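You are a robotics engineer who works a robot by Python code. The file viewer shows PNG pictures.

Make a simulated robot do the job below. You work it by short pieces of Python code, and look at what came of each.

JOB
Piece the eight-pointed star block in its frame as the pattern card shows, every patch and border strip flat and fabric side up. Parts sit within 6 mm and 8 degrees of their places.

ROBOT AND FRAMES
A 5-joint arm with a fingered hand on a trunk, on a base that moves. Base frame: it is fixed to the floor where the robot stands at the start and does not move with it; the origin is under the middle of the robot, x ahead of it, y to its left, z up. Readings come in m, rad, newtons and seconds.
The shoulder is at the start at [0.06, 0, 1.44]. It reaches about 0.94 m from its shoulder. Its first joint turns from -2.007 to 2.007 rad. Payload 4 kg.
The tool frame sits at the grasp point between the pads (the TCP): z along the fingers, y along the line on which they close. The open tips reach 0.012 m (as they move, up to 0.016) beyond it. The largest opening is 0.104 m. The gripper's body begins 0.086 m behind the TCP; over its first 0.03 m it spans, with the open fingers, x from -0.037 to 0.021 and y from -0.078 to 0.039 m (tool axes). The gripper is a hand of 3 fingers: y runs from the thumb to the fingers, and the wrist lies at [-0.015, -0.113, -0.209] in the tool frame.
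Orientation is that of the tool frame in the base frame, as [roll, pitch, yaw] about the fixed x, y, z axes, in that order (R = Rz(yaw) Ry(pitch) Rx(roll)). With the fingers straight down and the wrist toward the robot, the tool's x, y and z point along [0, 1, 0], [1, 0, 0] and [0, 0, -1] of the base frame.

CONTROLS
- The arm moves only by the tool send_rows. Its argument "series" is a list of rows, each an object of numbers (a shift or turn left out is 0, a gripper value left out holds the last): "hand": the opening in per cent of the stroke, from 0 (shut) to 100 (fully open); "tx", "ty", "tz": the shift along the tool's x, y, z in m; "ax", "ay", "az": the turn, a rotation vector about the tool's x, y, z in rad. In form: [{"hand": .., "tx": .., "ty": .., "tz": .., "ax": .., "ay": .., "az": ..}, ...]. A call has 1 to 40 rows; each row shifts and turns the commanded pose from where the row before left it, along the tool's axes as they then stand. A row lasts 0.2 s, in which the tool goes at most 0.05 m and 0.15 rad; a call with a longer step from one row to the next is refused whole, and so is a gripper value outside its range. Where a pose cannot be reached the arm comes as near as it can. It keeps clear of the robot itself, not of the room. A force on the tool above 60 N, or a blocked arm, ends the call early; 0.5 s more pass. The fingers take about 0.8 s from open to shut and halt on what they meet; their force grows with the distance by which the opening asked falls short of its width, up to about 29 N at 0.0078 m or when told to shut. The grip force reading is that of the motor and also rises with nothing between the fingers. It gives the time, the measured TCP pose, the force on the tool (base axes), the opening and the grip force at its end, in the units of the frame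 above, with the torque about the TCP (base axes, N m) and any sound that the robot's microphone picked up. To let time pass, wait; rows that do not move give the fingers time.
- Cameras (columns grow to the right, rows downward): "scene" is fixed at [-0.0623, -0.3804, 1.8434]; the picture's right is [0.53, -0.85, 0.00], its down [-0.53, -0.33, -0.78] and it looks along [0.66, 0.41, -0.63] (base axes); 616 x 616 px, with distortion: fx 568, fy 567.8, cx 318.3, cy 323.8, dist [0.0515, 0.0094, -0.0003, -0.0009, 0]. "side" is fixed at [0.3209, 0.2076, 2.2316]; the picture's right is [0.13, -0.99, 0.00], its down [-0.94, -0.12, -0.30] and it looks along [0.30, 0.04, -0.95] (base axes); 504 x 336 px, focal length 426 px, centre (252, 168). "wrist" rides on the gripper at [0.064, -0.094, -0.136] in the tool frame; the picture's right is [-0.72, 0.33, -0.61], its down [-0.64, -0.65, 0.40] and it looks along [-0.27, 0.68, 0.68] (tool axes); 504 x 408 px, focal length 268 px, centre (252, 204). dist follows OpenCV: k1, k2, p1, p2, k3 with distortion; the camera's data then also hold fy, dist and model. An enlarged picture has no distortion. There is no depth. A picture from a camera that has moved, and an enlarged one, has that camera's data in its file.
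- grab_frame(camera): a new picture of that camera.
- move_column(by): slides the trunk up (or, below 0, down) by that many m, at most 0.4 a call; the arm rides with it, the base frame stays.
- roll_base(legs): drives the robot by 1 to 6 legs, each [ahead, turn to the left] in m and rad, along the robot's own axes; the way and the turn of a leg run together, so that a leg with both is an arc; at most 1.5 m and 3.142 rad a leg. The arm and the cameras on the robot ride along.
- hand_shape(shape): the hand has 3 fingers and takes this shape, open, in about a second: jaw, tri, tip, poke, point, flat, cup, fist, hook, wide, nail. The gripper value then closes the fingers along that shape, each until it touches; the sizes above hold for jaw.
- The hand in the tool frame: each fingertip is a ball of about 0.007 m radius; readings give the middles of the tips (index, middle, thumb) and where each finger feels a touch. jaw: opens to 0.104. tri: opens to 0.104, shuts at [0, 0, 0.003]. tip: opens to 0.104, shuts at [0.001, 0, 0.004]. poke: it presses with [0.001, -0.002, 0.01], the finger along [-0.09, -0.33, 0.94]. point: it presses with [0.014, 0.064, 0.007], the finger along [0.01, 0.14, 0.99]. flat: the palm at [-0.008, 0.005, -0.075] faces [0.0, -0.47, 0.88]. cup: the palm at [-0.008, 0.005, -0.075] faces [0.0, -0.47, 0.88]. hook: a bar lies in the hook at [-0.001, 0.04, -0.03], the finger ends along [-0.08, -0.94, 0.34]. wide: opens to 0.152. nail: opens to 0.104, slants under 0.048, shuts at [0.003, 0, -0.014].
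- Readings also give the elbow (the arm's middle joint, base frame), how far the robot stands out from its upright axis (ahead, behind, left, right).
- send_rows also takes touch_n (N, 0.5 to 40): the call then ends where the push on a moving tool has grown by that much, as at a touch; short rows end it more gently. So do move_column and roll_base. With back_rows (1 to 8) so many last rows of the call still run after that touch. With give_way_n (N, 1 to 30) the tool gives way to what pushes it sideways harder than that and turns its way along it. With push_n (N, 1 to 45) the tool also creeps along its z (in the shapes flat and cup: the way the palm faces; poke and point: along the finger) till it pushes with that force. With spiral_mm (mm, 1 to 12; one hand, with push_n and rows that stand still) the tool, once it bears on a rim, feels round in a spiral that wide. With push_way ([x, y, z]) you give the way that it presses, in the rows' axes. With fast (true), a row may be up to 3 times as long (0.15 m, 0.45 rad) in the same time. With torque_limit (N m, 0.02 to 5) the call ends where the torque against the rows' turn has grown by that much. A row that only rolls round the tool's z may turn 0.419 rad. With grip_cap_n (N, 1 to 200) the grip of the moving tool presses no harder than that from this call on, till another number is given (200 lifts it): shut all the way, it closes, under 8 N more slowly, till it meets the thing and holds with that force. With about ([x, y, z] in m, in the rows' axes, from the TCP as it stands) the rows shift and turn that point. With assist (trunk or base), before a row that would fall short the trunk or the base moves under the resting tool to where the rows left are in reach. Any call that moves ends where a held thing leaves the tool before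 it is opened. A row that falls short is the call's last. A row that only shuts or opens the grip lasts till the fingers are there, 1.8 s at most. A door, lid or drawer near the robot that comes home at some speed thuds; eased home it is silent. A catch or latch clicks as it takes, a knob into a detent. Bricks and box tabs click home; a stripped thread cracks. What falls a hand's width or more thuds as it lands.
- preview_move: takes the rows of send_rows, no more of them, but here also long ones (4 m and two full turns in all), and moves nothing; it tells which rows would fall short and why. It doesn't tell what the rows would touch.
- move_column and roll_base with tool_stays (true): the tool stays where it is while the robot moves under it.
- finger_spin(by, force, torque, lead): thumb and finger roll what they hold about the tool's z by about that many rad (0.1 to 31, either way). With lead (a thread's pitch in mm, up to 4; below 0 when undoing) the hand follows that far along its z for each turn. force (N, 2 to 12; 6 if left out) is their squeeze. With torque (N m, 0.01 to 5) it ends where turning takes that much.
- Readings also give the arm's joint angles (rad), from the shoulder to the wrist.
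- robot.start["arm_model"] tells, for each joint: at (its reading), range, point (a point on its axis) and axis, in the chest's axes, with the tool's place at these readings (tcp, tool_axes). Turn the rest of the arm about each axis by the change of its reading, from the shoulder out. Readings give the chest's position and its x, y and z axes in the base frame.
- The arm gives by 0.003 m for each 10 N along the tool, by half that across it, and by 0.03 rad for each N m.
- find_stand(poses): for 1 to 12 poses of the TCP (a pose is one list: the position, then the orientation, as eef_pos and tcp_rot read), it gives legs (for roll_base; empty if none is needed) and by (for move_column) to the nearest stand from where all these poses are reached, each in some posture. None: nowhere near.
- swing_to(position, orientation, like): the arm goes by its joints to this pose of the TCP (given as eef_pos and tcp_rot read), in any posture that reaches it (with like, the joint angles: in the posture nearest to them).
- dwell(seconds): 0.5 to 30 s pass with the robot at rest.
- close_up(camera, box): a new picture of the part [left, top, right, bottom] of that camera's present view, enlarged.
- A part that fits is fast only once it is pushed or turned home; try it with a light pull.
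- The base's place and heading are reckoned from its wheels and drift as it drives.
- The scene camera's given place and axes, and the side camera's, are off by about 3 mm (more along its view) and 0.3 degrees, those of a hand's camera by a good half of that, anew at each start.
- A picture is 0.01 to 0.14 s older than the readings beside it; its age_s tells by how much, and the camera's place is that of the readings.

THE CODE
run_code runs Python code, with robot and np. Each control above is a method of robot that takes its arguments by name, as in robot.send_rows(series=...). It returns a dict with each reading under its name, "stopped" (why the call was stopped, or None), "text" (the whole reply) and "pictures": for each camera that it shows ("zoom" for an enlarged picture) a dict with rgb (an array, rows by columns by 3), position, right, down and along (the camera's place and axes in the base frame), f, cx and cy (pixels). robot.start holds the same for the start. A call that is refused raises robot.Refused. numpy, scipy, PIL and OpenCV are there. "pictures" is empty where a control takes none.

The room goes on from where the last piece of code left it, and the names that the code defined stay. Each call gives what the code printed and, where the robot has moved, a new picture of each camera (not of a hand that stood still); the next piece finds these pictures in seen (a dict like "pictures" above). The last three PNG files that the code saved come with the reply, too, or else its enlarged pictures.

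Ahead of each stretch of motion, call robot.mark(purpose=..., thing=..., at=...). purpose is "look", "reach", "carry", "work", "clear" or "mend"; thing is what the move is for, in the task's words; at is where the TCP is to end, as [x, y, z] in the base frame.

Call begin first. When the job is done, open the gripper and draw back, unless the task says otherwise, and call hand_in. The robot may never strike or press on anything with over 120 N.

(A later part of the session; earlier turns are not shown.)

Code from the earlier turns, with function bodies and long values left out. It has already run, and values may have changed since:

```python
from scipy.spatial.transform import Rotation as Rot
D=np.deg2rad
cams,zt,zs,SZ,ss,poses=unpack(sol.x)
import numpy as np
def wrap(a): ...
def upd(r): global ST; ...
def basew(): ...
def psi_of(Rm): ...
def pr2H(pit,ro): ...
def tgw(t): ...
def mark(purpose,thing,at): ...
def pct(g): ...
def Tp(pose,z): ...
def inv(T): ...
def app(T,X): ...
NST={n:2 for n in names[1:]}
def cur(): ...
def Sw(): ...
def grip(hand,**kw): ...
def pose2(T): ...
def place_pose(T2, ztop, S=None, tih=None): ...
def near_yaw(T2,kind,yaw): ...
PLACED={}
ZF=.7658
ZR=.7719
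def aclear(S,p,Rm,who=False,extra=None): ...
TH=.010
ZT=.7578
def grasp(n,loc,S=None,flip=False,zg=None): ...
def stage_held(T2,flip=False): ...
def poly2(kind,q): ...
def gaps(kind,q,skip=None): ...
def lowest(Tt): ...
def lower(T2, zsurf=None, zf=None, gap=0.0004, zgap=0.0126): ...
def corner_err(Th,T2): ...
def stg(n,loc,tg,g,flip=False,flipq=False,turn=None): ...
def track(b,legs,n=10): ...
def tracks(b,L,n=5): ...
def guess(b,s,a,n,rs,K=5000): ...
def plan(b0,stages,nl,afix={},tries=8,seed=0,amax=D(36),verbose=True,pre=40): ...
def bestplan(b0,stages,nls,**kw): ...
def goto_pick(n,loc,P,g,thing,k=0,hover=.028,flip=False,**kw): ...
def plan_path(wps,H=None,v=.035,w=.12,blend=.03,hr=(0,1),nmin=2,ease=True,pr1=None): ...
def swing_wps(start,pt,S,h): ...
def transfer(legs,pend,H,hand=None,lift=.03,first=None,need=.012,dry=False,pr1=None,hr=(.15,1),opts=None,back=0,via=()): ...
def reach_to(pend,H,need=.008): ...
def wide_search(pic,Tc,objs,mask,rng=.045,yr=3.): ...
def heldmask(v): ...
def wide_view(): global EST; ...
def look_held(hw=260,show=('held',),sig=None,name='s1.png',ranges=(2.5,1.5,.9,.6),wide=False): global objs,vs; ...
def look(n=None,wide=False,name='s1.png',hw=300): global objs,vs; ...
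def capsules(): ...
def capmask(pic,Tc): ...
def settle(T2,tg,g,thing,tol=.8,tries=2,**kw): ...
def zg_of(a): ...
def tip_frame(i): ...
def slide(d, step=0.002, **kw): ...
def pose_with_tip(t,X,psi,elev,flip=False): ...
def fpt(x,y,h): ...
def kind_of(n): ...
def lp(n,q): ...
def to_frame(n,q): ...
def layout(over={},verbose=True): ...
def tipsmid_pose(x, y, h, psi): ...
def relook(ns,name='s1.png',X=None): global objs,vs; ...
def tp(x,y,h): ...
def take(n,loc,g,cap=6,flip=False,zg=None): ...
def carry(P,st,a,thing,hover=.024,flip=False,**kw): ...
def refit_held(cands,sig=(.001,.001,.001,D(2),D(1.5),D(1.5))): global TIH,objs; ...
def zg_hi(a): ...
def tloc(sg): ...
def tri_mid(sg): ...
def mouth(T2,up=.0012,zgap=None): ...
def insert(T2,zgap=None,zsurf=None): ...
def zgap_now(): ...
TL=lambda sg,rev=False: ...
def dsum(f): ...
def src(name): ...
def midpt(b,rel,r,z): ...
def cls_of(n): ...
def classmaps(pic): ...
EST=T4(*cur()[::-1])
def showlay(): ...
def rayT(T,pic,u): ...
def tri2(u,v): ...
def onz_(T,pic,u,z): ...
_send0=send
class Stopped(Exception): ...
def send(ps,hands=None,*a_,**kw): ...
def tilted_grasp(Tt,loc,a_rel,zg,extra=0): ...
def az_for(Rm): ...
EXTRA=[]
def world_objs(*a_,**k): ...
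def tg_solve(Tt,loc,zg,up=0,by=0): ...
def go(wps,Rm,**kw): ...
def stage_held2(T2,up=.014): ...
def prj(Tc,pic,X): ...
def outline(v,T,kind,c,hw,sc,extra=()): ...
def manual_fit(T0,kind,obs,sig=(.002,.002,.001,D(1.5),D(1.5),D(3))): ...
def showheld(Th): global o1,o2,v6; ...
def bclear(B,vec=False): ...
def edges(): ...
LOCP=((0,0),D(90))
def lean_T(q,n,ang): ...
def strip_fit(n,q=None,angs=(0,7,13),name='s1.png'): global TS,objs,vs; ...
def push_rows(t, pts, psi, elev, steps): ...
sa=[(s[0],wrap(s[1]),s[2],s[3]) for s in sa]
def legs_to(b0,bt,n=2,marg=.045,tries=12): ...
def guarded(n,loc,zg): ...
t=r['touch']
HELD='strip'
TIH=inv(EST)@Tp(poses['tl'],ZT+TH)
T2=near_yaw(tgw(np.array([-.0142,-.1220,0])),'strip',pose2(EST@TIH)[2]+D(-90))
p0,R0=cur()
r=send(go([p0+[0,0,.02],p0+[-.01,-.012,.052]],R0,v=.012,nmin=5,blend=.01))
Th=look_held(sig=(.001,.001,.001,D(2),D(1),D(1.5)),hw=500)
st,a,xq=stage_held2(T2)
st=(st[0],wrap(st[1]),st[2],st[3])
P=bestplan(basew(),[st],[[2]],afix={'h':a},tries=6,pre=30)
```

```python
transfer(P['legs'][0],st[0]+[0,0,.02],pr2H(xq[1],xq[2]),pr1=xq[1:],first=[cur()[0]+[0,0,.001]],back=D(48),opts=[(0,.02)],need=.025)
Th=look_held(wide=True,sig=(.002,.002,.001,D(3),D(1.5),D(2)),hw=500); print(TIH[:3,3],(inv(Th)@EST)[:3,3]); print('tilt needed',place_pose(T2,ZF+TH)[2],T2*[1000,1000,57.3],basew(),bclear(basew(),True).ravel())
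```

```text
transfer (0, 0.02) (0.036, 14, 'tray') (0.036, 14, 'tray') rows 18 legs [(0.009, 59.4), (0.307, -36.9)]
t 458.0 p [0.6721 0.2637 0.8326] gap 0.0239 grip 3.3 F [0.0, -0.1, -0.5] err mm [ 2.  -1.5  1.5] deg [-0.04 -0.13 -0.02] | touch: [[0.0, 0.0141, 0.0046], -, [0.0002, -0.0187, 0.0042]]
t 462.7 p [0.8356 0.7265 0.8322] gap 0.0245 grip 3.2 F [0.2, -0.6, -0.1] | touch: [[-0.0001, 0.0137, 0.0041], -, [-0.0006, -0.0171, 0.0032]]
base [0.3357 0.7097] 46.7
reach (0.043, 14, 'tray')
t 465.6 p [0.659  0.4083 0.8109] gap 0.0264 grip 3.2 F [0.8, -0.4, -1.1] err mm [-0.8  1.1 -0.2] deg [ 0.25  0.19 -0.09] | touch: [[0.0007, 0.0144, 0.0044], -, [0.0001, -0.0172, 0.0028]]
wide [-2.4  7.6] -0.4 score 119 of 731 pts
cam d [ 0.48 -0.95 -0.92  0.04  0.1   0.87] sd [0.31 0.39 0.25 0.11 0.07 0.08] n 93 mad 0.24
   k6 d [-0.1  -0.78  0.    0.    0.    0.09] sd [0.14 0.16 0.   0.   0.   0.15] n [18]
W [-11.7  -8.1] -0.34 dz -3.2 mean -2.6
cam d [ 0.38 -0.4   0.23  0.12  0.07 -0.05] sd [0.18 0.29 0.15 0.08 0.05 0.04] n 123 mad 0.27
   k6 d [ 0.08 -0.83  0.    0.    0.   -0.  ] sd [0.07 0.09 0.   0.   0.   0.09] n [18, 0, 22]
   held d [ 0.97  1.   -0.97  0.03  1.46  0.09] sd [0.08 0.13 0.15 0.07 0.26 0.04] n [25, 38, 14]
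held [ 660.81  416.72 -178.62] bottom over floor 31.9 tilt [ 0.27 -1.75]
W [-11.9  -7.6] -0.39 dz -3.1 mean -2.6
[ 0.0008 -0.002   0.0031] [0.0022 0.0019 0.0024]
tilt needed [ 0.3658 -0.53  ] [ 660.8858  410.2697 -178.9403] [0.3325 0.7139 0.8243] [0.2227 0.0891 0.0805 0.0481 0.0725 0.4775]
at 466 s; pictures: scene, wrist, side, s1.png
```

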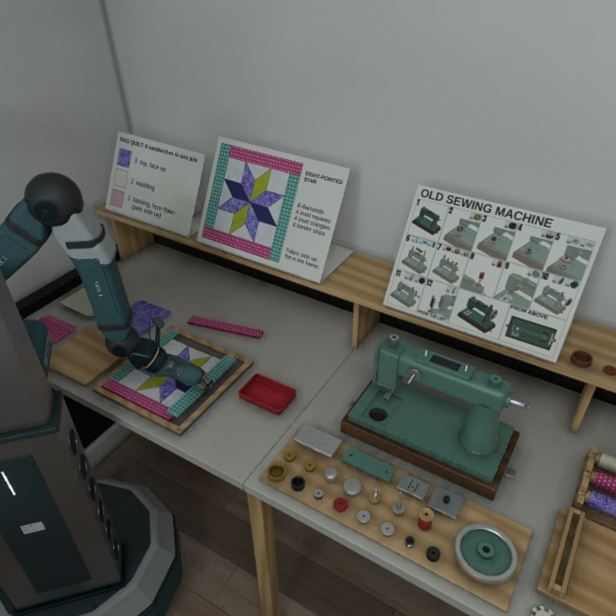

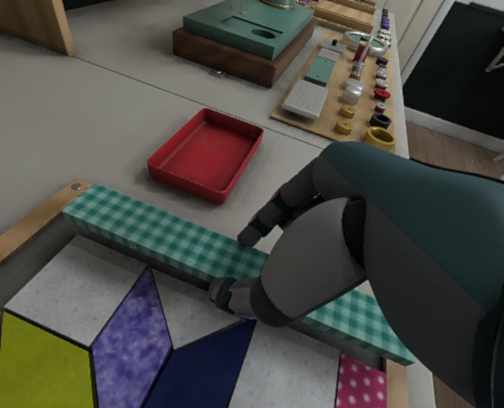

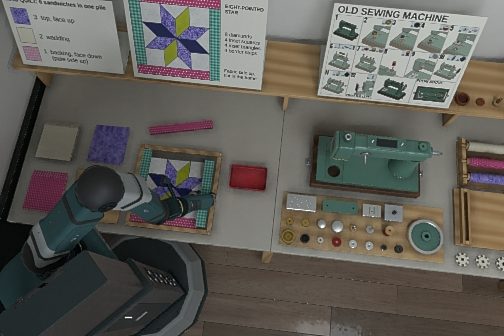

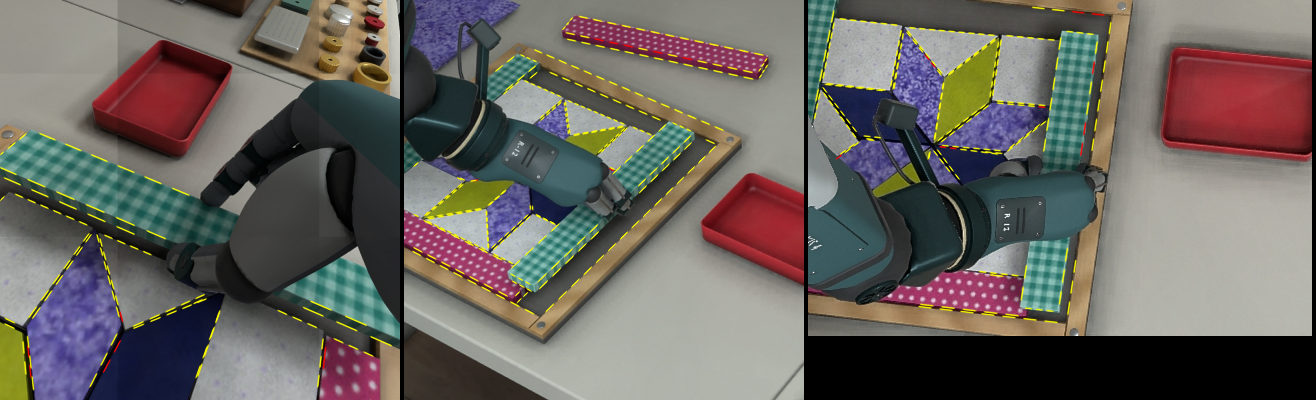

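```python
lower(T2,zsurf=ZF+TH,zf=ZR,gap=.001,zgap=.0136)
Th=look_held(sig=(.001,.001,.0008,D(1.5),D(1),D(1.2)),hw=500)
gp=gaps(HELD,pose2(Th))
print('corner err %.2f'%corner_err(Th,T2),gp,'lowest over floor %.1f'%((lowest(Th)-ZF)*1000),'TCP over tops %.1f'%((EST[2,3]-ZF-TH)*1000))
if min(v for k,v in gp.items() if k!='rimR')>1.8:
    q0=pose2(EST@TIH); grip(pct(.040)); HELD=None
    F=strip_fit('stR',q0,angs=(0,12)); print(tip_frame(0),tip_frame(2))
```

```text
tilt [ 0.37 -0.53] tile ends 5.2 mm up
t 466.9 p [0.6581 0.4073 0.7905] gap 0.0264 grip 3.1 F [-0.1, 0.0, 0.7] err mm [-0.6 -1.   1.1] deg [-0.24 -0.22 -0.11] | touch: [[-0.0004, 0.0141, 0.0033], -, [0.0004, -0.0164, 0.003]]
cam d [-0.63 -0.08 -0.08  0.05 -0.14 -0.08] sd [0.17 0.27 0.16 0.09 0.05 0.04] n 115 mad 0.43
   k6 d [ 0.09 -0.75  0.    0.    0.   -0.14] sd [0.07 0.12 0.   0.   0.   0.12] n [13, 5, 25]
   held d [-0.07  0.27  0.21  0.01  0.12  0.64] sd [0.08 0.12 0.15 0.07 0.3  0.04] n [25, 38, 14]
held [ 660.66  410.23 -178.39] bottom over floor 11.5 tilt [-0.71 -0.51]
W [-11.2  -7.5] -0.36 dz -2.9 mean -2.6
corner err 1.20 {'k6': 3.58, 'sqNR': 3.9, 'triR': 2.95, 'sqFR': 2.82, 'rimN': 2.76, 'rimR': -3.76} lowest over floor 9.9 TCP over tops 13.6
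t 467.9 p [0.6588 0.4076 0.7907] gap 0.0418 grip 0.0 F [-0.4, 0.3, -0.6] err mm [ 0.6 -0.5  1.2] deg [-0.25 -0.05  0.01]
tips [-0.0002, 0.0284, 0.0034] [-0.0005, -0.0294, 0.0029]
cam d [-0.09  0.45  0.12 -0.18 -0.06  0.02] sd [0.18 0.22 0.16 0.07 0.05 0.04] n 100 mad 0.31
   stR d [ 0.61  1.23 -1.96 10.56  0.01  0.03] sd [0.15 0.06 0.11 0.45 0.07 0.05] n [7, 16, 16]
cam d [-0.07  0.31  0.12 -0.13 -0.06  0.02] sd [0.17 0.23 0.15 0.07 0.05 0.04] n 113 mad 0.40
   stR d [ 0.09 -0.62 -0.08  1.11  0.12  0.16] sd [0.11 0.06 0.1  0.35 0.05 0.04] n [20, 29, 22]
W [-11.   -7.8] -0.35 dz -2.8 mean -2.7
stR bottom corners (frame mm) [[-131.6, -139.0, 6.4], [103.2, -136.1, 5.6], [102.8, -106.0, -0.2], [-131.9, -108.8, 0.6]]
[-0.0152 -0.1525  0.0212] [-0.0144 -0.0947  0.0184]
at 468 s; pictures: scene, wrist, side, s1.png
```

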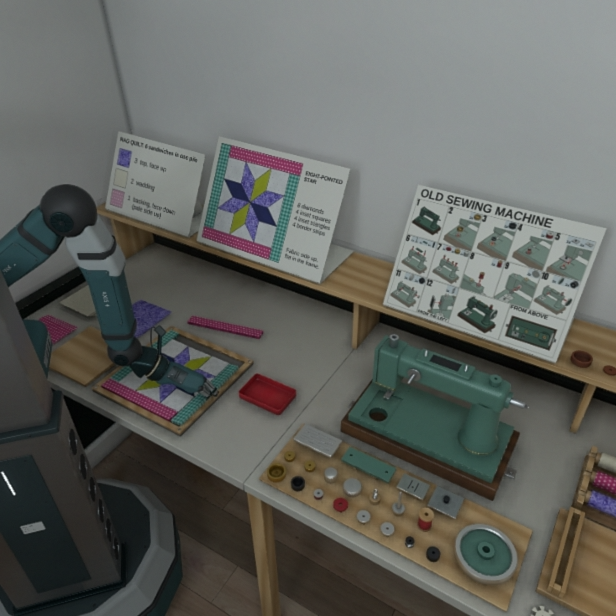

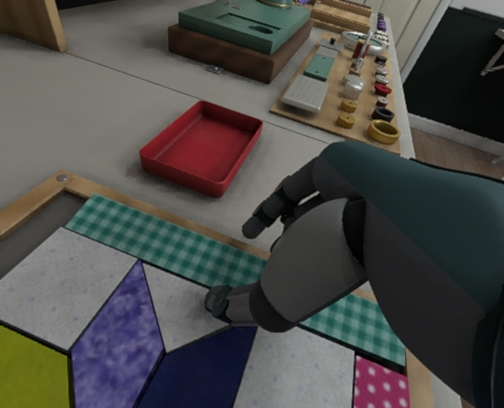

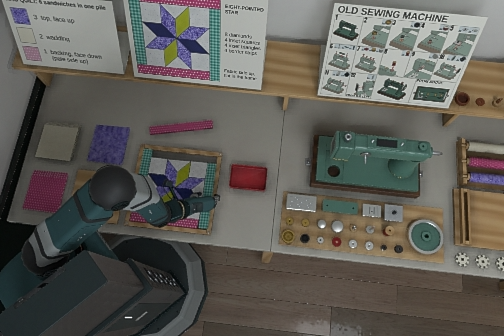

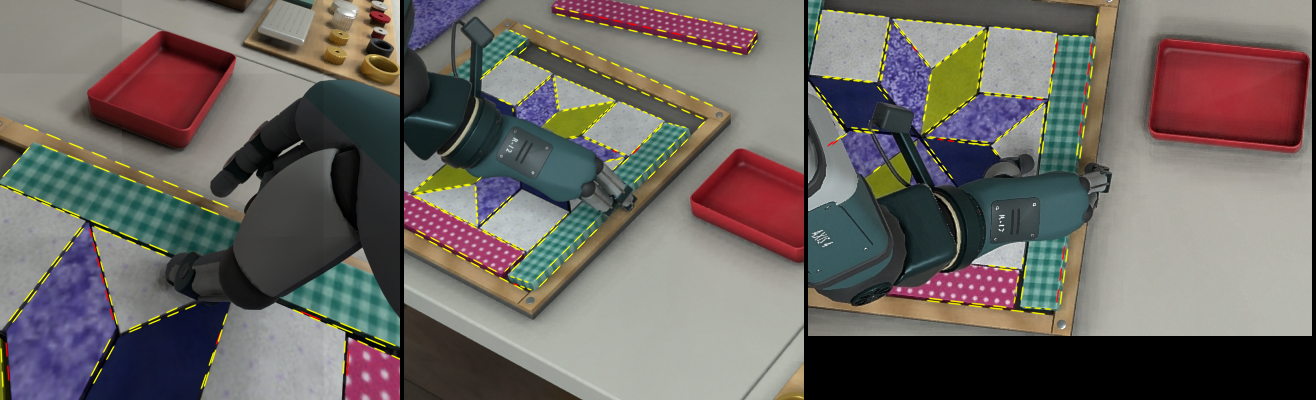

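```python
import inspect
print(cur())
print([tip_frame(i) for i in range(3)])
print(basew())
print(PLACED.keys(), EXTRA, TS)
```

```text
(array([0.6583, 0.4081, 0.7898]), array([[ 0.868 ,  0.0204,  0.4962],
       [ 0.0213, -0.9998,  0.004 ],
       [ 0.4962,  0.0071, -0.8682]]))
[array([-0.0152, -0.1525,  0.0212]), array([-0.0488, -0.1203,  0.0617]), array([-0.0144, -0.0947,  0.0184])]
[0.3329 0.714  0.8249]
dict_keys(['k4', 'k0', 'k2', 'stL', 'k7', 'k6', 'k3', 'triN', 'k5', 'sqNR', 'k1', 'triL', 'triR', 'sqNL', 'triF', 'sqFR', 'sqFL', 'stN']) [('strip', array([[-0.9995,  0.0309, -0.0023,  0.6607],
       [-0.0308, -0.9815,  0.189 ,  0.4117],
       [ 0.0036,  0.1889,  0.982 ,  0.7787],
       [ 0.    ,  0.    ,  0.    ,  1.    ]]), 'stR', (0.001, 0.001, 0.001, np.float64(0.017453292519943295), np.float64(0.017453292519943295), np.float64(0.017453292519943295)))] [[-0.9995  0.0309 -0.0023  0.6607]
 [-0.0308 -0.9815  0.189   0.4117]
 [ 0.0036  0.1889  0.982   0.7787]
 [ 0.      0.      0.      1.    ]]
at 468 s; pictures: none, as the robot has not moved
```

```python
dsum(push_rows)
dsum(send)
dsum(mark)
r=robot.grab_frame(camera='wrist')
from PIL import Image
Image.fromarray(r['pictures']['wrist']['rgb']).resize((1008,816)).save('w.png')
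print(r['text'][:1500])
```

```text
4: cur call0 unpack_sequence2 =>p0, R0 p0, R0 t @ + =>X0 np .arcsin|self R0 (2, 1) binary_subscr call1 =>e0 psi_of R0 call1 =>s0 build_list0 =>ps 
5: enumerate zip pts, steps call2 call1 get_iter for_iter unpack_sequence2 =>k unpack_sequence2 =>q, n 
6: fpt q 0 binary_subscr 1000 / q 1 binary_subscr 1000 / q 2 binary_subscr 1000 / call3 =>X1 
7: np .arange|self 1 n 1 + call2 n / get_iter for_iter =>f 
8: k 0 bool(==) pop_jump_if_false f jump_forward 1 =>g 
9: ps .append|self pose_with_tip t, X0 f, X1 X0 - * + s0 g wrap psi, s0 - call1 * + e0 g elev, e0 - * + call4 call1 jump_backward 
7: end_for 
10: X1 =>X0 jump_backward 
5: end_for 
11: ps return_value

8: _send0 ps, hands build_list2 a_ list_extend1 call6 build_map0 kw dict_merge1 call1 =>r 
9: r 'stopped' binary_subscr pop_jump_if_false 'touch_n' kw contains_op1 pop_jump_if_false Stopped r 'stopped' binary_subscr call1 raise_varargs1 
10: r return_value

54: robot .mark|self purpose, thing w2o at call1 get_iter x swap2 build_list0 swap2 get_iter for_iter =>x float x call1 list_append2 jump_backward end_for swap2 =>x ('purpose', 'thing', 'at') call3 return_const0 
None: swap2 
54: swap2 =>x reraise0
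taken
at 468 s; pictures: w.png
```

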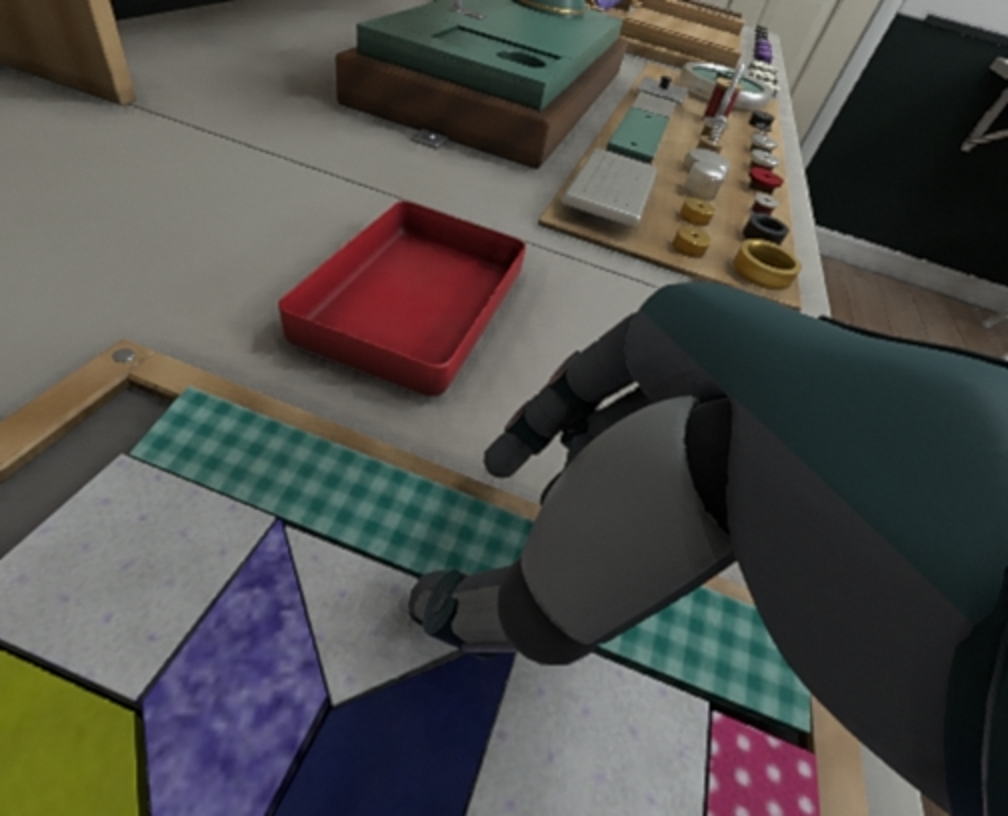

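```python
tI=np.array([0,.028,.0042])
p0,R0=cur()
print('check tip',(p0+R0@tI), fpt(-.0152,-.1525,.0212))
ps=push_rows(tI,[(-24,-147.5,18),(-24,-138,18),(-24,-138,18),(-24,-144,19)],psi_of(R0),D(-4),[3,6,1,2])
for p,R in ps[::2]:
    th=p+R@np.array([0,-.0298,.0028])
    print(np.round(p,4), round((th[2]-ZF)*1000,1))
dsum(_send0)
```

```text
check tip [0.661  0.3801 0.7864] [0.6605 0.3798 0.787 ]
[0.6553 0.4095 0.7897] 22.0
[0.6492 0.4122 0.7895] 23.3
[0.6491 0.4154 0.7895] 23.3
[0.649  0.4185 0.7895] 23.3
[0.6489 0.4217 0.7895] 23.3
[0.649  0.4187 0.79  ] 23.8

24: torows ps, hands call2 =>rows 
25: check pop_jump_if_false 
26: robot .preview_move|self rows ('series',) call1 'text' binary_subscr =>t 
27: 'every row is in reach' t contains_op1 pop_jump_if_false 
28: print 'PREVIEW' t call2 Exception 'falls short' call1 raise_varargs1 
29: np .linalg .norm|self ps -1 binary_subscr 0 binary_subscr EST None 3 build_slice2 3 build_tuple2 binary_subscr - call1 =>far 
30: upd robot .send_rows () 'series' rows build_map1 kw dict_merge1 call1 call1 =>r, ps -1 binary_subscr =>GOAL report r GOAL call2 rd_pose call0 unpack_sequence2 =>p, Rm 
31: r 'stopped' binary_subscr pop_jump_if_false 1.0 jump_forward far 0.12 bool(>) pop_jump_if_false 0.5 jump_forward far 0.001 bool(>) pop_jump_if_false 0.15 jump_forward 0 =>k 
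32: T4 orth GOAL 1 binary_subscr 1 k - * Rm, k * + call1 GOAL 0 binary_subscr 1 k - * p, k * + call2 =>EST r return_value
at 468 s; pictures: none, as the robot has not moved
```

```python
mark('work','teal border strip',ps[-4][0])
r=send(ps)
print([tip_frame(i) for i in range(3)])
out=strip_fit('stR',angs=(0,7,13))
```

```text
t 470.8 p [0.6498 0.4168 0.7909] gap 0.0413 grip 0.2 F [-0.1, -0.2, -1.1] err mm [0.7 1.1 0.4] deg [-0.22  0.21  0.23]
[array([-0.0242, -0.1426,  0.0188]), array([-0.0542, -0.1148,  0.0631]), array([-0.0232, -0.0881,  0.021 ])]
cam d [-0.23  0.99 -0.41 -0.18  0.1   0.17] sd [0.17 0.23 0.12 0.07 0.04 0.04] n 118 mad 0.24
   sqNR d [-0.1   1.03  0.    0.    0.   -0.14] sd [0.07 0.09 0.   0.   0.   0.15] n [9, 17, 4]
   triR d [ 0.35  0.97  0.    0.    0.   -0.89] sd [0.08 0.06 0.   0.   0.   0.14] n [14, 6, 14]
   sqFR d [ 0.14  0.77  0.    0.    0.   -0.63] sd [0.05 0.05 0.   0.   0.   0.1 ] n [20, 24, 24]
   stR d [-0.18  3.25 -2.06 -1.95 -0.86 -0.41] sd [0.13 0.06 0.13 0.34 0.07 0.05] n [19, 17, 14]
cam d [-0.24  0.72 -0.39 -0.12  0.1   0.2 ] sd [0.17 0.23 0.12 0.07 0.04 0.03] n 120 mad 0.27
   sqNR d [-0.09  1.01  0.    0.    0.   -0.09] sd [0.07 0.09 0.   0.   0.   0.15] n [9, 17, 4]
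   triR d [ 0.37  0.92  0.    0.    0.   -0.88] sd [0.08 0.06 0.   0.   0.   0.14] n [15, 6, 14]
   sqFR d [ 0.14  0.74  0.    0.    0.   -0.61] sd [0.05 0.05 0.   0.   0.   0.1 ] n [20, 24, 24]
   stR d [-0.09  2.71 -2.27  6.66  0.07 -0.72] sd [0.1  0.06 0.09 0.28 0.06 0.05] n [22, 17, 17]
cam d [-0.22  0.77 -0.36 -0.12  0.11  0.19] sd [0.17 0.23 0.12 0.07 0.04 0.03] n 119 mad 0.25
   sqNR d [-0.1   1.01  0.    0.    0.   -0.11] sd [0.07 0.09 0.   0.   0.   0.15] n [9, 17, 4]
   triR d [ 0.37  0.93  0.    0.    0.   -0.88] sd [0.08 0.06 0.   0.   0.   0.14] n [15, 6, 14]
   sqFR d [ 0.15  0.75  0.    0.    0.   -0.62] sd [0.05 0.05 0.   0.   0.   0.1 ] n [20, 24, 24]
   stR d [-0.16  1.71 -3.62 12.62  0.09 -0.68] sd [0.11 0.06 0.09 0.28 0.06 0.05] n [21, 17, 17]
W [-11.6  -9. ] -0.35 dz -2.7 mean -2.7
stR bottom corners (frame mm) [[-131.8, -133.9, -0.4], [103.0, -134.0, -0.4], [103.0, -103.3, -0.5], [-131.8, -103.2, -0.6]]
flat; off [ 1.61 -0.11 -0.03] {'k6': 0.66, 'k5': 1.51, 'sqNR': -0.17, 'triR': -0.81, 'sqFR': -0.08, 'stN': 1.43, 'rimN': 2.92, 'rimR': 0.77}
at 471 s; pictures: scene, wrist, side, s1.png
```

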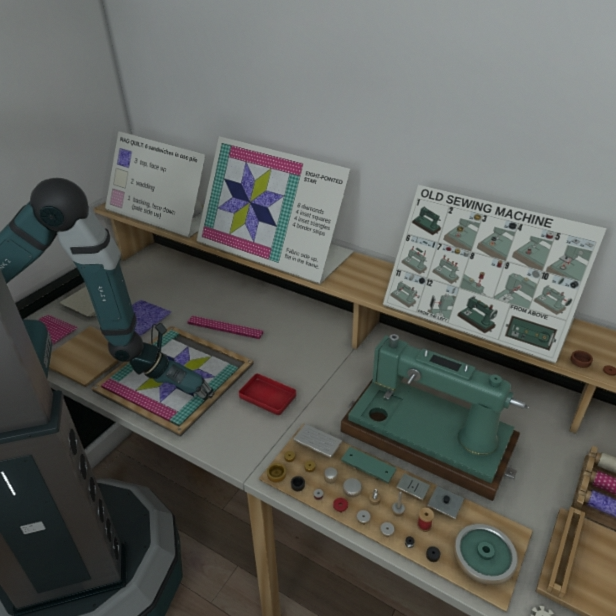

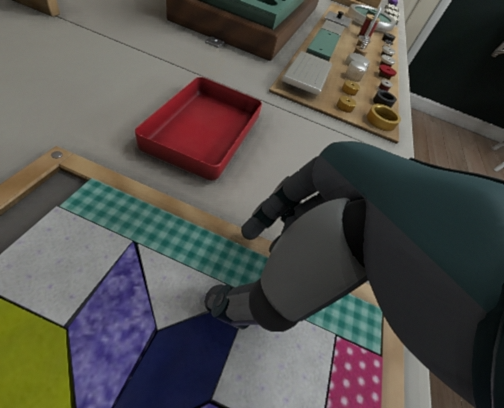

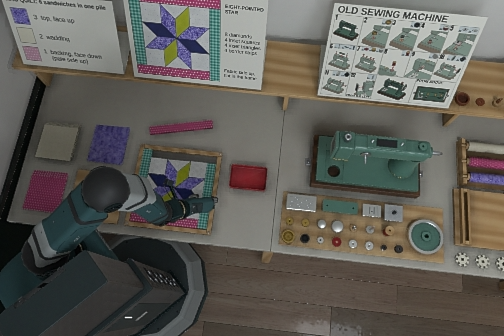

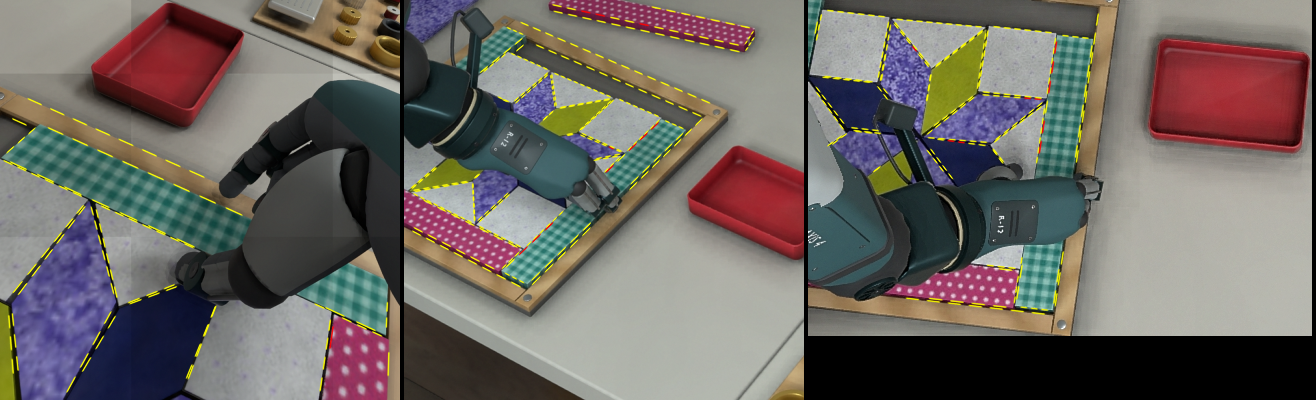

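```python
print(PLACED.keys(), len(EXTRA))
dsum(relook)
dsum(strip_fit)
```

```text
dict_keys(['k4', 'k0', 'k2', 'stL', 'k7', 'k6', 'k3', 'triN', 'k5', 'sqNR', 'k1', 'triL', 'triR', 'sqNL', 'triF', 'sqFR', 'sqFL', 'stN', 'stR']) 0

13: world_objs call0 =>objs 
14: ns get_iter for_iter =>n 0.0015 0.0015 1e-05 1e-05 1e-05 D 1.2 call1 build_tuple6 getobj objs n call2 'free' => jump_backward end_for 
15: X pop_jump_if_not_none np .mean|self ns get_iter n swap2 build_list0 swap2 get_iter for_iter =>n getobj objs n call2 'T' binary_subscr None 3 build_slice2 3 build_tuple2 binary_subscr list_append2 jump_backward end_for swap2 =>n 0 call2 jump_forward X =>c 
16: wristview call0 fixview 'scene' c 5 call3 fixview 'side' c 5 call3 build_list3 =>vs fitm vs objs ns ('show',) call3 relocate vs 0 binary_subscr 'Tc' binary_subscr vs 0 binary_subscr 'pic' binary_subscr call2 
17: ns get_iter for_iter =>n 
18: getobj objs n call2 =>o 
19: o 'cnt' binary_subscr 5 bool(>) pop_jump_if_true jump_backward o 'kind' binary_subscr pose2 o 'T' binary_subscr call1 build_tuple2 PLACED n => jump_backward 
17: end_for 
20: print ns get_iter n swap2 build_map0 swap2 get_iter for_iter =>n, n offs n call1 .tolist|self call0 map_add2 jump_backward end_for swap2 =>n call1 
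21: hcat overlay vs 0 binary_subscr 'pic' binary_subscr vs 0 binary_subscr 'Tc' binary_subscr objs vs 0 binary_subscr 'm' binary_subscr build_list0 (0, 0, 1300, 1224) list_extend1 0.36 call6 ov vs 1 binary_subscr objs 0.7 ('scale',) call3 ov vs 2 binary_subscr objs call2 build_list3 name call2 return_const0 
None: swap2 
15: swap2 =>n reraise0 
None: swap2 
20: swap2 =>n reraise0

8: q pop_jump_if_not_none n PLACED contains_op0 pop_jump_if_false PLACED n binary_subscr 1 binary_subscr jump_forward pose2 TS T4 np .eye|self 3 call1 0 0 TH unary_negative build_list3 call2 @ call1 =>q 
9: PLACED .pop|self n None call2 build_list0 EXTRA None None => 
10: np .r_ q None 2 binary_slice ZF TH + build_tuple2 binary_subscr =>c wristview call0 fixview 'scene' c 4.2 call3 fixview 'side' c 4.2 call3 build_list3 =>V None =>best 
11: angs get_iter for_iter =>an 
12: world_objs call0 mk 'strip' lean_T q, n D an call1 call3 n 0.0015 0.0015 0.001 D 3 call1 D 3 call1 D 1 call1 build_tuple6 call4 build_list1 + =>ob, V get_iter v swap2 build_list0 swap2 get_iter for_iter =>v dict v, v 'Tc' binary_subscr .copy|self call0 ('Tc',) call2 list_append2 jump_backward end_for =>V2 =>v 
13: fitm V2, ob n build_list1 ('show',) call3 
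14: best pop_jump_if_none ob -1 binary_subscr 'cnt' binary_subscr best 0 binary_subscr bool(>) pop_jump_if_true jump_backward ob -1 binary_subscr 'cnt' binary_subscr ob, V2 build_tuple3 =>best jump_backward 
11: end_for 
15: best 1 None binary_slice unpack_sequence2 =>objs =>vs relocate vs 0 binary_subscr 'Tc' binary_subscr vs 0 binary_subscr 'pic' binary_subscr call2 objs -1 binary_subscr 'T' binary_subscr .copy|self call0 =>TS 
16: shape 'strip' SZ 'strip' binary_subscr call2 =>Pp app TS np .c_ Pp np .full|self 4 TH unary_negative call2 build_tuple2 binary_subscr call2 =>X np .c_ X None None build_slice2 None 2 build_slice2 build_tuple2 binary_subscr FR None 2 binary_slice - R2 FR 2 binary_subscr call1 @ X None None build_slice2 2 build_tuple2 binary_subscr ZF - build_tuple2 binary_subscr 1000 * =>F 
17: print n 'bottom corners (frame mm)' F .round|self 1 call1 .tolist|self call0 call3 
18: F None None build_slice2 2 build_tuple2 binary_subscr .max|self call0 1.6 bool(<) pop_jump_if_false 'strip' pose2 TS call1 build_tuple2 PLACED n => print 'flat; off' offs n call1 gaps PLACED n binary_subscr 'skip' n build_map1 call1 call3 jump_forward 
19: 'strip' TS n 0.001 0.001 0.001 D 1 call1 D 1 call1 D 1 call1 build_tuple6 build_tuple4 build_list1 EXTRA None None => 
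20: hcat ov vs 0 binary_subscr objs c 500 0.4 ('scale',) call5 ov vs 1 binary_subscr objs 0.65 ('scale',) call3 ov vs 2 binary_subscr objs call2 build_list3 name call2 F return_value 
None: swap2 
12: swap2 =>v reraise0
at 471 s; pictures: none, as the robot has not moved
```

```python
relook(['sqNR','triR','sqFR','k5','k6','k7','triF'])
print(gaps(PLACED['stR'],skip='stR') if False else '')
print(poses['pk'], NST['pk'], tgw('stF'))
dsum(stg); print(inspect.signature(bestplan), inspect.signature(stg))
```

```text
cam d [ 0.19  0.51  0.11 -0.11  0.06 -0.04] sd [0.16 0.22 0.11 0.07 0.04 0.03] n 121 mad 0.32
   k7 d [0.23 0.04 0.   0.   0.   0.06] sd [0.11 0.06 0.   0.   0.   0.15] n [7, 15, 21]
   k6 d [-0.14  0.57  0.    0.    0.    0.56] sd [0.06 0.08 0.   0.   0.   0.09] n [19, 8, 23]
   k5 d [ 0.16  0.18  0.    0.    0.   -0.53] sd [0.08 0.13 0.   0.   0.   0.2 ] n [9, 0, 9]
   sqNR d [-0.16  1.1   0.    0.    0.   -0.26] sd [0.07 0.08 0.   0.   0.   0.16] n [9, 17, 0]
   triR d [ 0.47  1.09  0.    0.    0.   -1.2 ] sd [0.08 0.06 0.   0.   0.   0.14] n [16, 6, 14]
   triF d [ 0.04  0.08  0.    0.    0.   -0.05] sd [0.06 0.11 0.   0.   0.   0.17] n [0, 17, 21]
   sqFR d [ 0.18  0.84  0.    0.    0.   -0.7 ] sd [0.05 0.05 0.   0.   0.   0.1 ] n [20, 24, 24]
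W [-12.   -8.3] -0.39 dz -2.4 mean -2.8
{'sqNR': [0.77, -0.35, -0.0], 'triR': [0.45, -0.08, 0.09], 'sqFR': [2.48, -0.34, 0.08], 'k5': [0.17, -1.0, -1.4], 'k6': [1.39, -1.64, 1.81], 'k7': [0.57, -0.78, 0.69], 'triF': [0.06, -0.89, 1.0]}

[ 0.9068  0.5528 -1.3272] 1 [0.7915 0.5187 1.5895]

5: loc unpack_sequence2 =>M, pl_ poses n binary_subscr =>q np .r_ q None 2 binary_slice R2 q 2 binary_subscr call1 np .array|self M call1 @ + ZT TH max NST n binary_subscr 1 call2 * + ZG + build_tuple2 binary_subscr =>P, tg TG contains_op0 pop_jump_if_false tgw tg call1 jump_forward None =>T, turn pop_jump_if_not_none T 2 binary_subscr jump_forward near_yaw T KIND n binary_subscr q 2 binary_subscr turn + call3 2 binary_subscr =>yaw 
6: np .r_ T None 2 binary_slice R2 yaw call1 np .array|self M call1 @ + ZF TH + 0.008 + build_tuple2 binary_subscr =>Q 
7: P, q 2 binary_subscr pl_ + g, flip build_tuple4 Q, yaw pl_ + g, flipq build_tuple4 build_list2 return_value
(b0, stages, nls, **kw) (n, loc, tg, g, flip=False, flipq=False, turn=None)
at 471 s; pictures: s1.png
```

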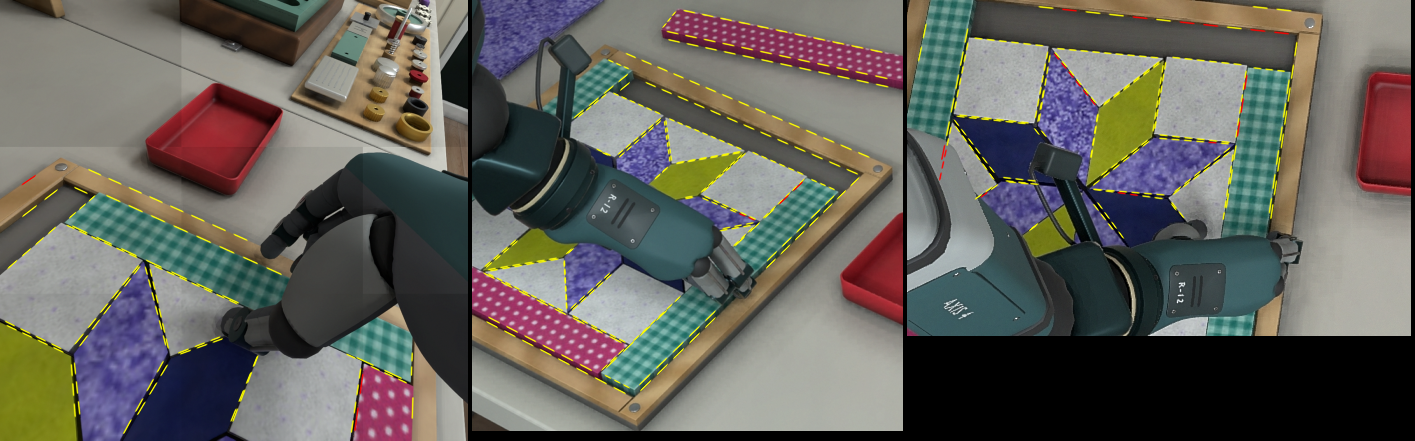

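```python
print(LOCP)
dsum(bestplan)
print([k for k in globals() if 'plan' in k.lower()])
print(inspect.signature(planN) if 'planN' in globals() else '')
```

```text
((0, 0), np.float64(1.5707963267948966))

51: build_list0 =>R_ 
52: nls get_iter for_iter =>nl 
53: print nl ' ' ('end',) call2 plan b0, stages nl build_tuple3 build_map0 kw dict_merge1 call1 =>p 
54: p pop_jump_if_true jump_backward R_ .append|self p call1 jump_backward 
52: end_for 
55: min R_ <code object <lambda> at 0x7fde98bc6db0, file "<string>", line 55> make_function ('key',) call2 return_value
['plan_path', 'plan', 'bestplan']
at 471 s; pictures: none, as the robot has not moved
```

```python
dsum(plan)
import time
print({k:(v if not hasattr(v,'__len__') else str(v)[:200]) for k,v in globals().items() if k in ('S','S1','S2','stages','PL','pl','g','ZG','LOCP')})
```

```text
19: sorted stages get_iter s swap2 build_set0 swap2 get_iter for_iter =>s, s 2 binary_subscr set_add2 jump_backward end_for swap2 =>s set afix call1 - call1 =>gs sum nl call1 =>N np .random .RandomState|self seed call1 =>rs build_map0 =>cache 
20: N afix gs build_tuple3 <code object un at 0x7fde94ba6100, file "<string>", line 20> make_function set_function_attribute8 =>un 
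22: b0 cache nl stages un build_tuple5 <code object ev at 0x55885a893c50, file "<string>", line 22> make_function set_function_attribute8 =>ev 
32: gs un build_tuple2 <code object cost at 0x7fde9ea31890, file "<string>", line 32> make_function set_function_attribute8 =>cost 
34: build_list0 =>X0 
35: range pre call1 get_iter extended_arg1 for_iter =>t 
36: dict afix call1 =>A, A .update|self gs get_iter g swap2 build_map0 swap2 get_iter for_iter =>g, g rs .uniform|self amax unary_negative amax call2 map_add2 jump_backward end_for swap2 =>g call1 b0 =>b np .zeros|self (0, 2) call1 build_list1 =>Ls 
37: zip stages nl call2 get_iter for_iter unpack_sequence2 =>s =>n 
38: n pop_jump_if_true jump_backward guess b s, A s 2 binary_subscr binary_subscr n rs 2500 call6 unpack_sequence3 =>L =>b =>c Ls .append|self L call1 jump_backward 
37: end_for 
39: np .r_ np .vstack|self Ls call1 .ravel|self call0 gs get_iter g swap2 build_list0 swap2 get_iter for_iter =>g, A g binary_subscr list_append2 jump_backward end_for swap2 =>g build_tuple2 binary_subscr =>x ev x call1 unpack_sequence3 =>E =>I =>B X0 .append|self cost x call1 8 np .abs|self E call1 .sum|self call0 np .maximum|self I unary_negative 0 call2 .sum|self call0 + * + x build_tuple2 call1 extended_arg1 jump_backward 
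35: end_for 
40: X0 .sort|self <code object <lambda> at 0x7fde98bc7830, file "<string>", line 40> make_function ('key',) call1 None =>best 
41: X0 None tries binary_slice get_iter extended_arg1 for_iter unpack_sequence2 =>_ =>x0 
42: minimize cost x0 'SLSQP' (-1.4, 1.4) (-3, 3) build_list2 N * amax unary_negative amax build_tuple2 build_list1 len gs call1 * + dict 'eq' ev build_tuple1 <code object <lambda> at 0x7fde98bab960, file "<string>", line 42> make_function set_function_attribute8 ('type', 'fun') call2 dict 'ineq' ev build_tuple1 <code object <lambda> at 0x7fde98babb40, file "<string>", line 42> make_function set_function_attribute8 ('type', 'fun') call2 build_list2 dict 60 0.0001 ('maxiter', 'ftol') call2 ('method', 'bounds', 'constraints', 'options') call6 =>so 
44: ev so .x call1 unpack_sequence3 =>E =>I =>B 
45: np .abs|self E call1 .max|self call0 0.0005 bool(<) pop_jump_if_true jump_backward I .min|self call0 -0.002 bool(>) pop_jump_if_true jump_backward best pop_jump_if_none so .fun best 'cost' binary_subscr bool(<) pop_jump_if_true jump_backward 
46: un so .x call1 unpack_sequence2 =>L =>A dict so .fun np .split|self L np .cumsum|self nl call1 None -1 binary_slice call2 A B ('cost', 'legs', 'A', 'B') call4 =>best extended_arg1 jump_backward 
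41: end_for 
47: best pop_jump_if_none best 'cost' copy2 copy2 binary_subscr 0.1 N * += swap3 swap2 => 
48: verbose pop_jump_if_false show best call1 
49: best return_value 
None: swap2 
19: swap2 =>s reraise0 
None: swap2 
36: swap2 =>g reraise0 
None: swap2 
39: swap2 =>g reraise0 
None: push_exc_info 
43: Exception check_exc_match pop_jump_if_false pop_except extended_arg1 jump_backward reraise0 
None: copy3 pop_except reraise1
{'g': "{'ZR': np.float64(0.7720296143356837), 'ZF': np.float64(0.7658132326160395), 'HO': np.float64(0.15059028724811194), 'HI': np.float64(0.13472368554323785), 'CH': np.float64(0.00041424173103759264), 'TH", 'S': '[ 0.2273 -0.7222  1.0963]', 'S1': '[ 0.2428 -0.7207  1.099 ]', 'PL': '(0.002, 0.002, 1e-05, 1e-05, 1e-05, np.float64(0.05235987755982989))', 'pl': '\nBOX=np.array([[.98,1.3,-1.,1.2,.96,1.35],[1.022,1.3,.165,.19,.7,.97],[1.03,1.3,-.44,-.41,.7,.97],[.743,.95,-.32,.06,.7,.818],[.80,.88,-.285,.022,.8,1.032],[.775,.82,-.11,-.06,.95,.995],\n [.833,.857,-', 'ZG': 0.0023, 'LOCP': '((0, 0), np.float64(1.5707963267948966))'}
at 471 s; pictures: none, as the robot has not moved
```

```python
t0=time.time()
stages=stg('pk',LOCP,'stF','a',turn=D(-13))
print(stages)
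BP=bestplan(basew(),stages,[[1,1],[2,1],[2,0],[3,1],[2,2]],afix={},tries=5,pre=25)
print(time.time()-t0)
```

```text
[(array([0.9068, 0.5528, 0.7701]), np.float64(0.24358166528866598), 'a', False), (array([0.7915, 0.5187, 0.7838]), np.float64(0.018725439565515867), 'a', False)]
[1, 1] cost 0.45 a {'a': -26} [(-0.04, -1)] -> (0.31 0.68 h46) al-16 r0.45 | [(0.05, 0)] -> (0.34 0.72 h46) al-29 r0.34
[2, 1] cost 0.58 a {'a': -26} [(-0.02, 0), (-0.02, -1)] -> (0.30 0.68 h46) al-16 r0.45 | [(0.05, 0)] -> (0.34 0.72 h46) al-29 r0.34
[2, 0] no plan
[3, 1] cost 0.72 a {'a': -25} [(-0.02, 0), (-0.02, 0), (-0.02, 0)] -> (0.30 0.68 h46) al-15 r0.46 | [(0.05, 0)] -> (0.33 0.71 h47) al-28 r0.35
[2, 2] cost 0.71 a {'a': -26} [(-0.02, 0), (-0.02, -1)] -> (0.30 0.68 h46) al-15 r0.45 | [(0.02, 0), (0.02, 0)] -> (0.33 0.71 h47) al-28 r0.34
5.689056396484375
at 471 s; pictures: none, as the robot has not moved
```

```python
dsum(guarded); dsum(take); dsum(goto_pick)
for a in (-20,-14,-8):
    print(a); bestplan(basew(),stages,[[1,1],[2,1]],afix={'a':D(a)},tries=5,pre=25) if True else 0
```

```text
3: grasp n, loc zg ('zg',) call3 unpack_sequence3 =>pg, Rg =>ag cur call0 unpack_sequence2 =>p0, R0 Rot .from_matrix|self Rg, R0 .T @ call1 .as_rotvec|self call0 =>rv, p0 2 binary_subscr pg 2 binary_subscr - =>h print 'a' np .degrees|self ag call1 aclear Sw call0 pg, Rg True call4 call3 
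4: int np .ceil|self h 0.005 - 0.005 / call1 call1 =>m list np .linspace|self h 0.005 m 1 + call3 1 None binary_slice call1 build_list0 (0.0035, 0.0022, 0.001, 0) list_extend1 + =>zs 
5: enumerate zs call1 get_iter i z swap3 build_list0 swap2 get_iter for_iter unpack_sequence2 =>i, z np .r_ p0 None 2 binary_slice min 1 i 1 + 3 / call2 pg None 2 binary_slice p0 None 2 binary_slice - * + pg 2 binary_subscr z + build_tuple2 binary_subscr Rot .from_rotvec|self min 1 i 1 + 3 / call2 rv * call1 .as_matrix|self call0 R0 @ build_tuple2 list_append2 jump_backward end_for =>ps =>i =>z 
6: send ps 2.5 ('touch_n',) call2 return_value 
None: swap2 
5: swap3 =>z =>i reraise0

4: grasp n, loc flip ('flip',) call3 2 binary_subscr =>a descend_grip n, loc g, cap flip, zg pop_jump_if_not_none zg_hi a call1 jump_forward zg ('cap', 'flip', 'zg') call6 =>r 
5: r .get|self 'touch' call1 =>t, t pop_jump_if_false t 0 binary_subscr pop_jump_if_none t 2 binary_subscr pop_jump_if_not_none  'no two-sided touch' call0 raise_varargs1 
6: look_held 0.002 0.002 0.0005 D 0.7 call1 D 0.7 call1 D 2 call1 build_tuple6 KIND n binary_subscr 'strip' bool(==) pop_jump_if_false 500 ('sig', 'hw') call2 return_value 260 ('sig', 'hw') call2 return_value

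5: P 'B' binary_subscr k binary_subscr 0 binary_subscr =>b1 grasp n, loc shoulder b1 ZS call2 flip call4 unpack_sequence3 =>pg, Rg =>ag mark 'reach' thing, pg call3 
6: transfer P 'legs' binary_subscr k binary_subscr np .r_ pg None 2 binary_slice max pg 2 binary_subscr hover + 0.806 call2 build_tuple2 binary_subscr RH ag, flip call2 build_tuple3 pct g call1 0.035 ('hand', 'lift') build_const_key_map2 kw dict_merge1 call1 return_const0
-20
[1, 1] cost 0.43 a {'a': -20} [(-0.12, 0)] -> (0.25 0.63 h47) al-10 r0.50 | [(0.07, 1)] -> (0.30 0.68 h48) al-23 r0.37
[2, 1] cost 0.56 a {'a': -20} [(-0.06, 1), (-0.06, 0)] -> (0.25 0.63 h48) al-10 r0.50 | [(0.07, 1)] -> (0.30 0.68 h48) al-23 r0.37
-14
[1, 1] cost 0.56 a {'a': -14} [(-0.22, 2)] -> (0.19 0.55 h49) al-3 r0.56 | [(0.09, 1)] -> (0.25 0.62 h50) al-16 r0.41
[2, 1] cost 0.68 a {'a': -14} [(-0.05, 5), (-0.15, 1)] -> (0.20 0.55 h53) al-3 r0.55 | [(0.09, 1)] -> (0.26 0.62 h54) al-16 r0.40
-8
[1, 1] cost 0.72 a {'a': -8} [(-0.34, 9)] -> (0.12 0.45 h55) al3 r0.64 | [(0.13, 2)] -> (0.19 0.56 h57) al-9 r0.46
[2, 1] cost 0.82 a {'a': -8} [(-0.04, 15), (-0.25, 2)] -> (0.19 0.45 h64) al3 r0.57 | [(0.1, 1)] -> (0.24 0.54 h65) al-9 r0.42
at 471 s; pictures: none, as the robot has not moved
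```

```python
P=bestplan(basew(),stages,[[1,1]],afix={'a':D(-20)},tries=5,pre=25)
print(zg_hi(D(-20)), zg_hi(D(29.5)), zg_hi(0))
goto_pick('pk',LOCP,P,.044,'pink border strip',dry=True)
```

```text
[1, 1] cost 0.43 a {'a': -20} [(-0.12, 0)] -> (0.25 0.63 h47) al-10 r0.50 | [(0.07, 1)] -> (0.30 0.68 h48) al-23 r0.37
0.0030828934348292704 0.002833280505383639 0.0033
transfer (0, 0) (0.025, 1, 'shelf') (0.029, 2, 'shelf') rows 18 legs [(-0.117, 0.4)]
at 471 s; pictures: none, as the robot has not moved
```

```python
goto_pick('pk',LOCP,P,.044,'pink border strip')
print(basew())
look('pk',wide=True,hw=500)
```

```text
transfer (0, 0) (0.025, 1, 'shelf') (0.029, 2, 'shelf') rows 18 legs [(-0.117, 0.4)]
t 474.8 p [0.9861 0.6328 0.8068] gap 0.0440 grip 0.2 F [-0.2, 1.1, 0.6] err mm [ 0.7 -2.2  0.8] deg [ 0.15 -0.27 -0.14]
t 476.0 p [0.9075 0.5551 0.8067] gap 0.0440 grip 0.0 F [0.3, 0.0, -0.2]
base [0.259  0.6322] 47.6
[0.259  0.6322 0.8311]
wide [0.  4.6] 0.4 score 51 of 253 pts
cam d [ 0.63 -3.7   0.25 -0.04  0.01 -0.31] sd [0.31 0.69 0.45 0.1  0.11 0.17] n 39 mad 0.61
cam d [ 0.03 -0.12  0.11  0.01  0.02  0.  ] sd [0.24 0.59 0.37 0.08 0.09 0.11] n 39 mad 0.52
   pk d [ 0.67  0.03  0.    0.    0.   -0.05] sd [0.11 0.49 0.   0.   0.   0.12] n [31]
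W [-9.6 -9.2] -0.27 dz -1.0 mean -2.6
base [0.26  0.632] 47.7 clear [0.181 0.197 0.162 0.121]
at 476 s; pictures: scene, wrist, side, s1.png
```

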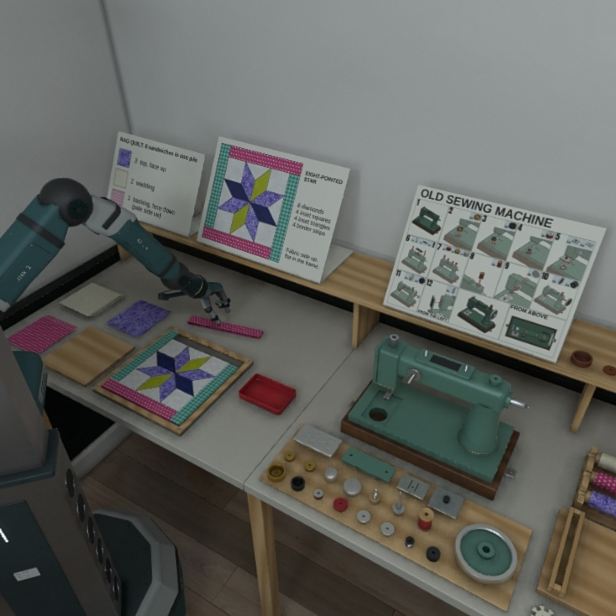

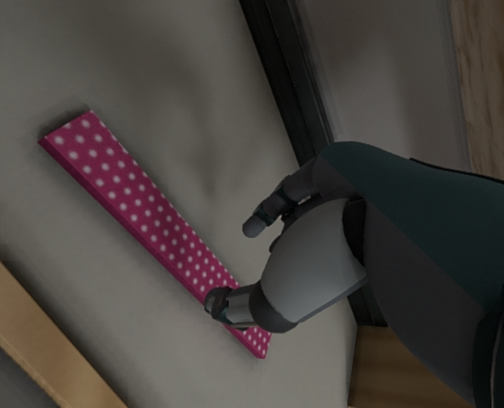

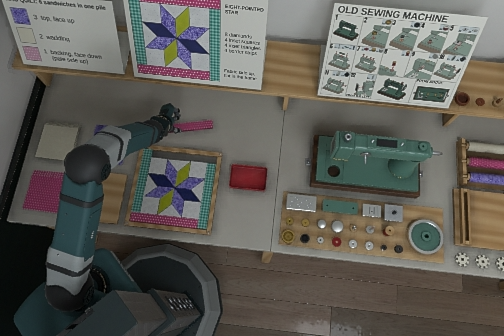

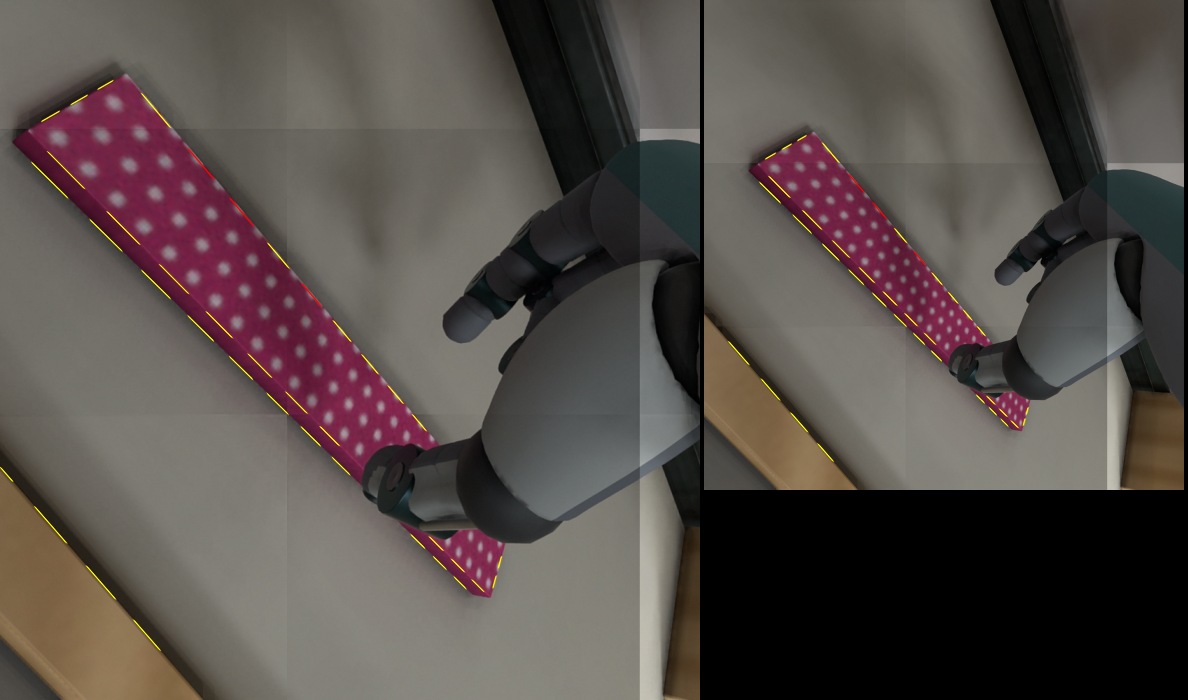

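```python
r=guarded('pk',LOCP,.0013)
print(r['stopped'])
```

```text
a -20.204742377569712 (0.103, 2, 'shelf')
t 479.1 p [0.9088 0.5543 0.7692] gap 0.0442 grip 0.0 F [-0.3, 0.8, 1.2] err mm [1.2 0.3 0.1] deg [-0.01 -0.04  0.22] STOP stopped in row 11: the force on the tool changed by as much as was asked; the commanded pose now lies on the row's line, as far along as the tool got | touch: [[0.0027, 0.0305, 0.0115], -, [0.0032, -0.0332, 0.0115]]
stopped in row 11: the force on the tool changed by as much as was asked; the commanded pose now lies on the row's line, as far along as the tool got
at 479 s; pictures: scene, wrist, side
```

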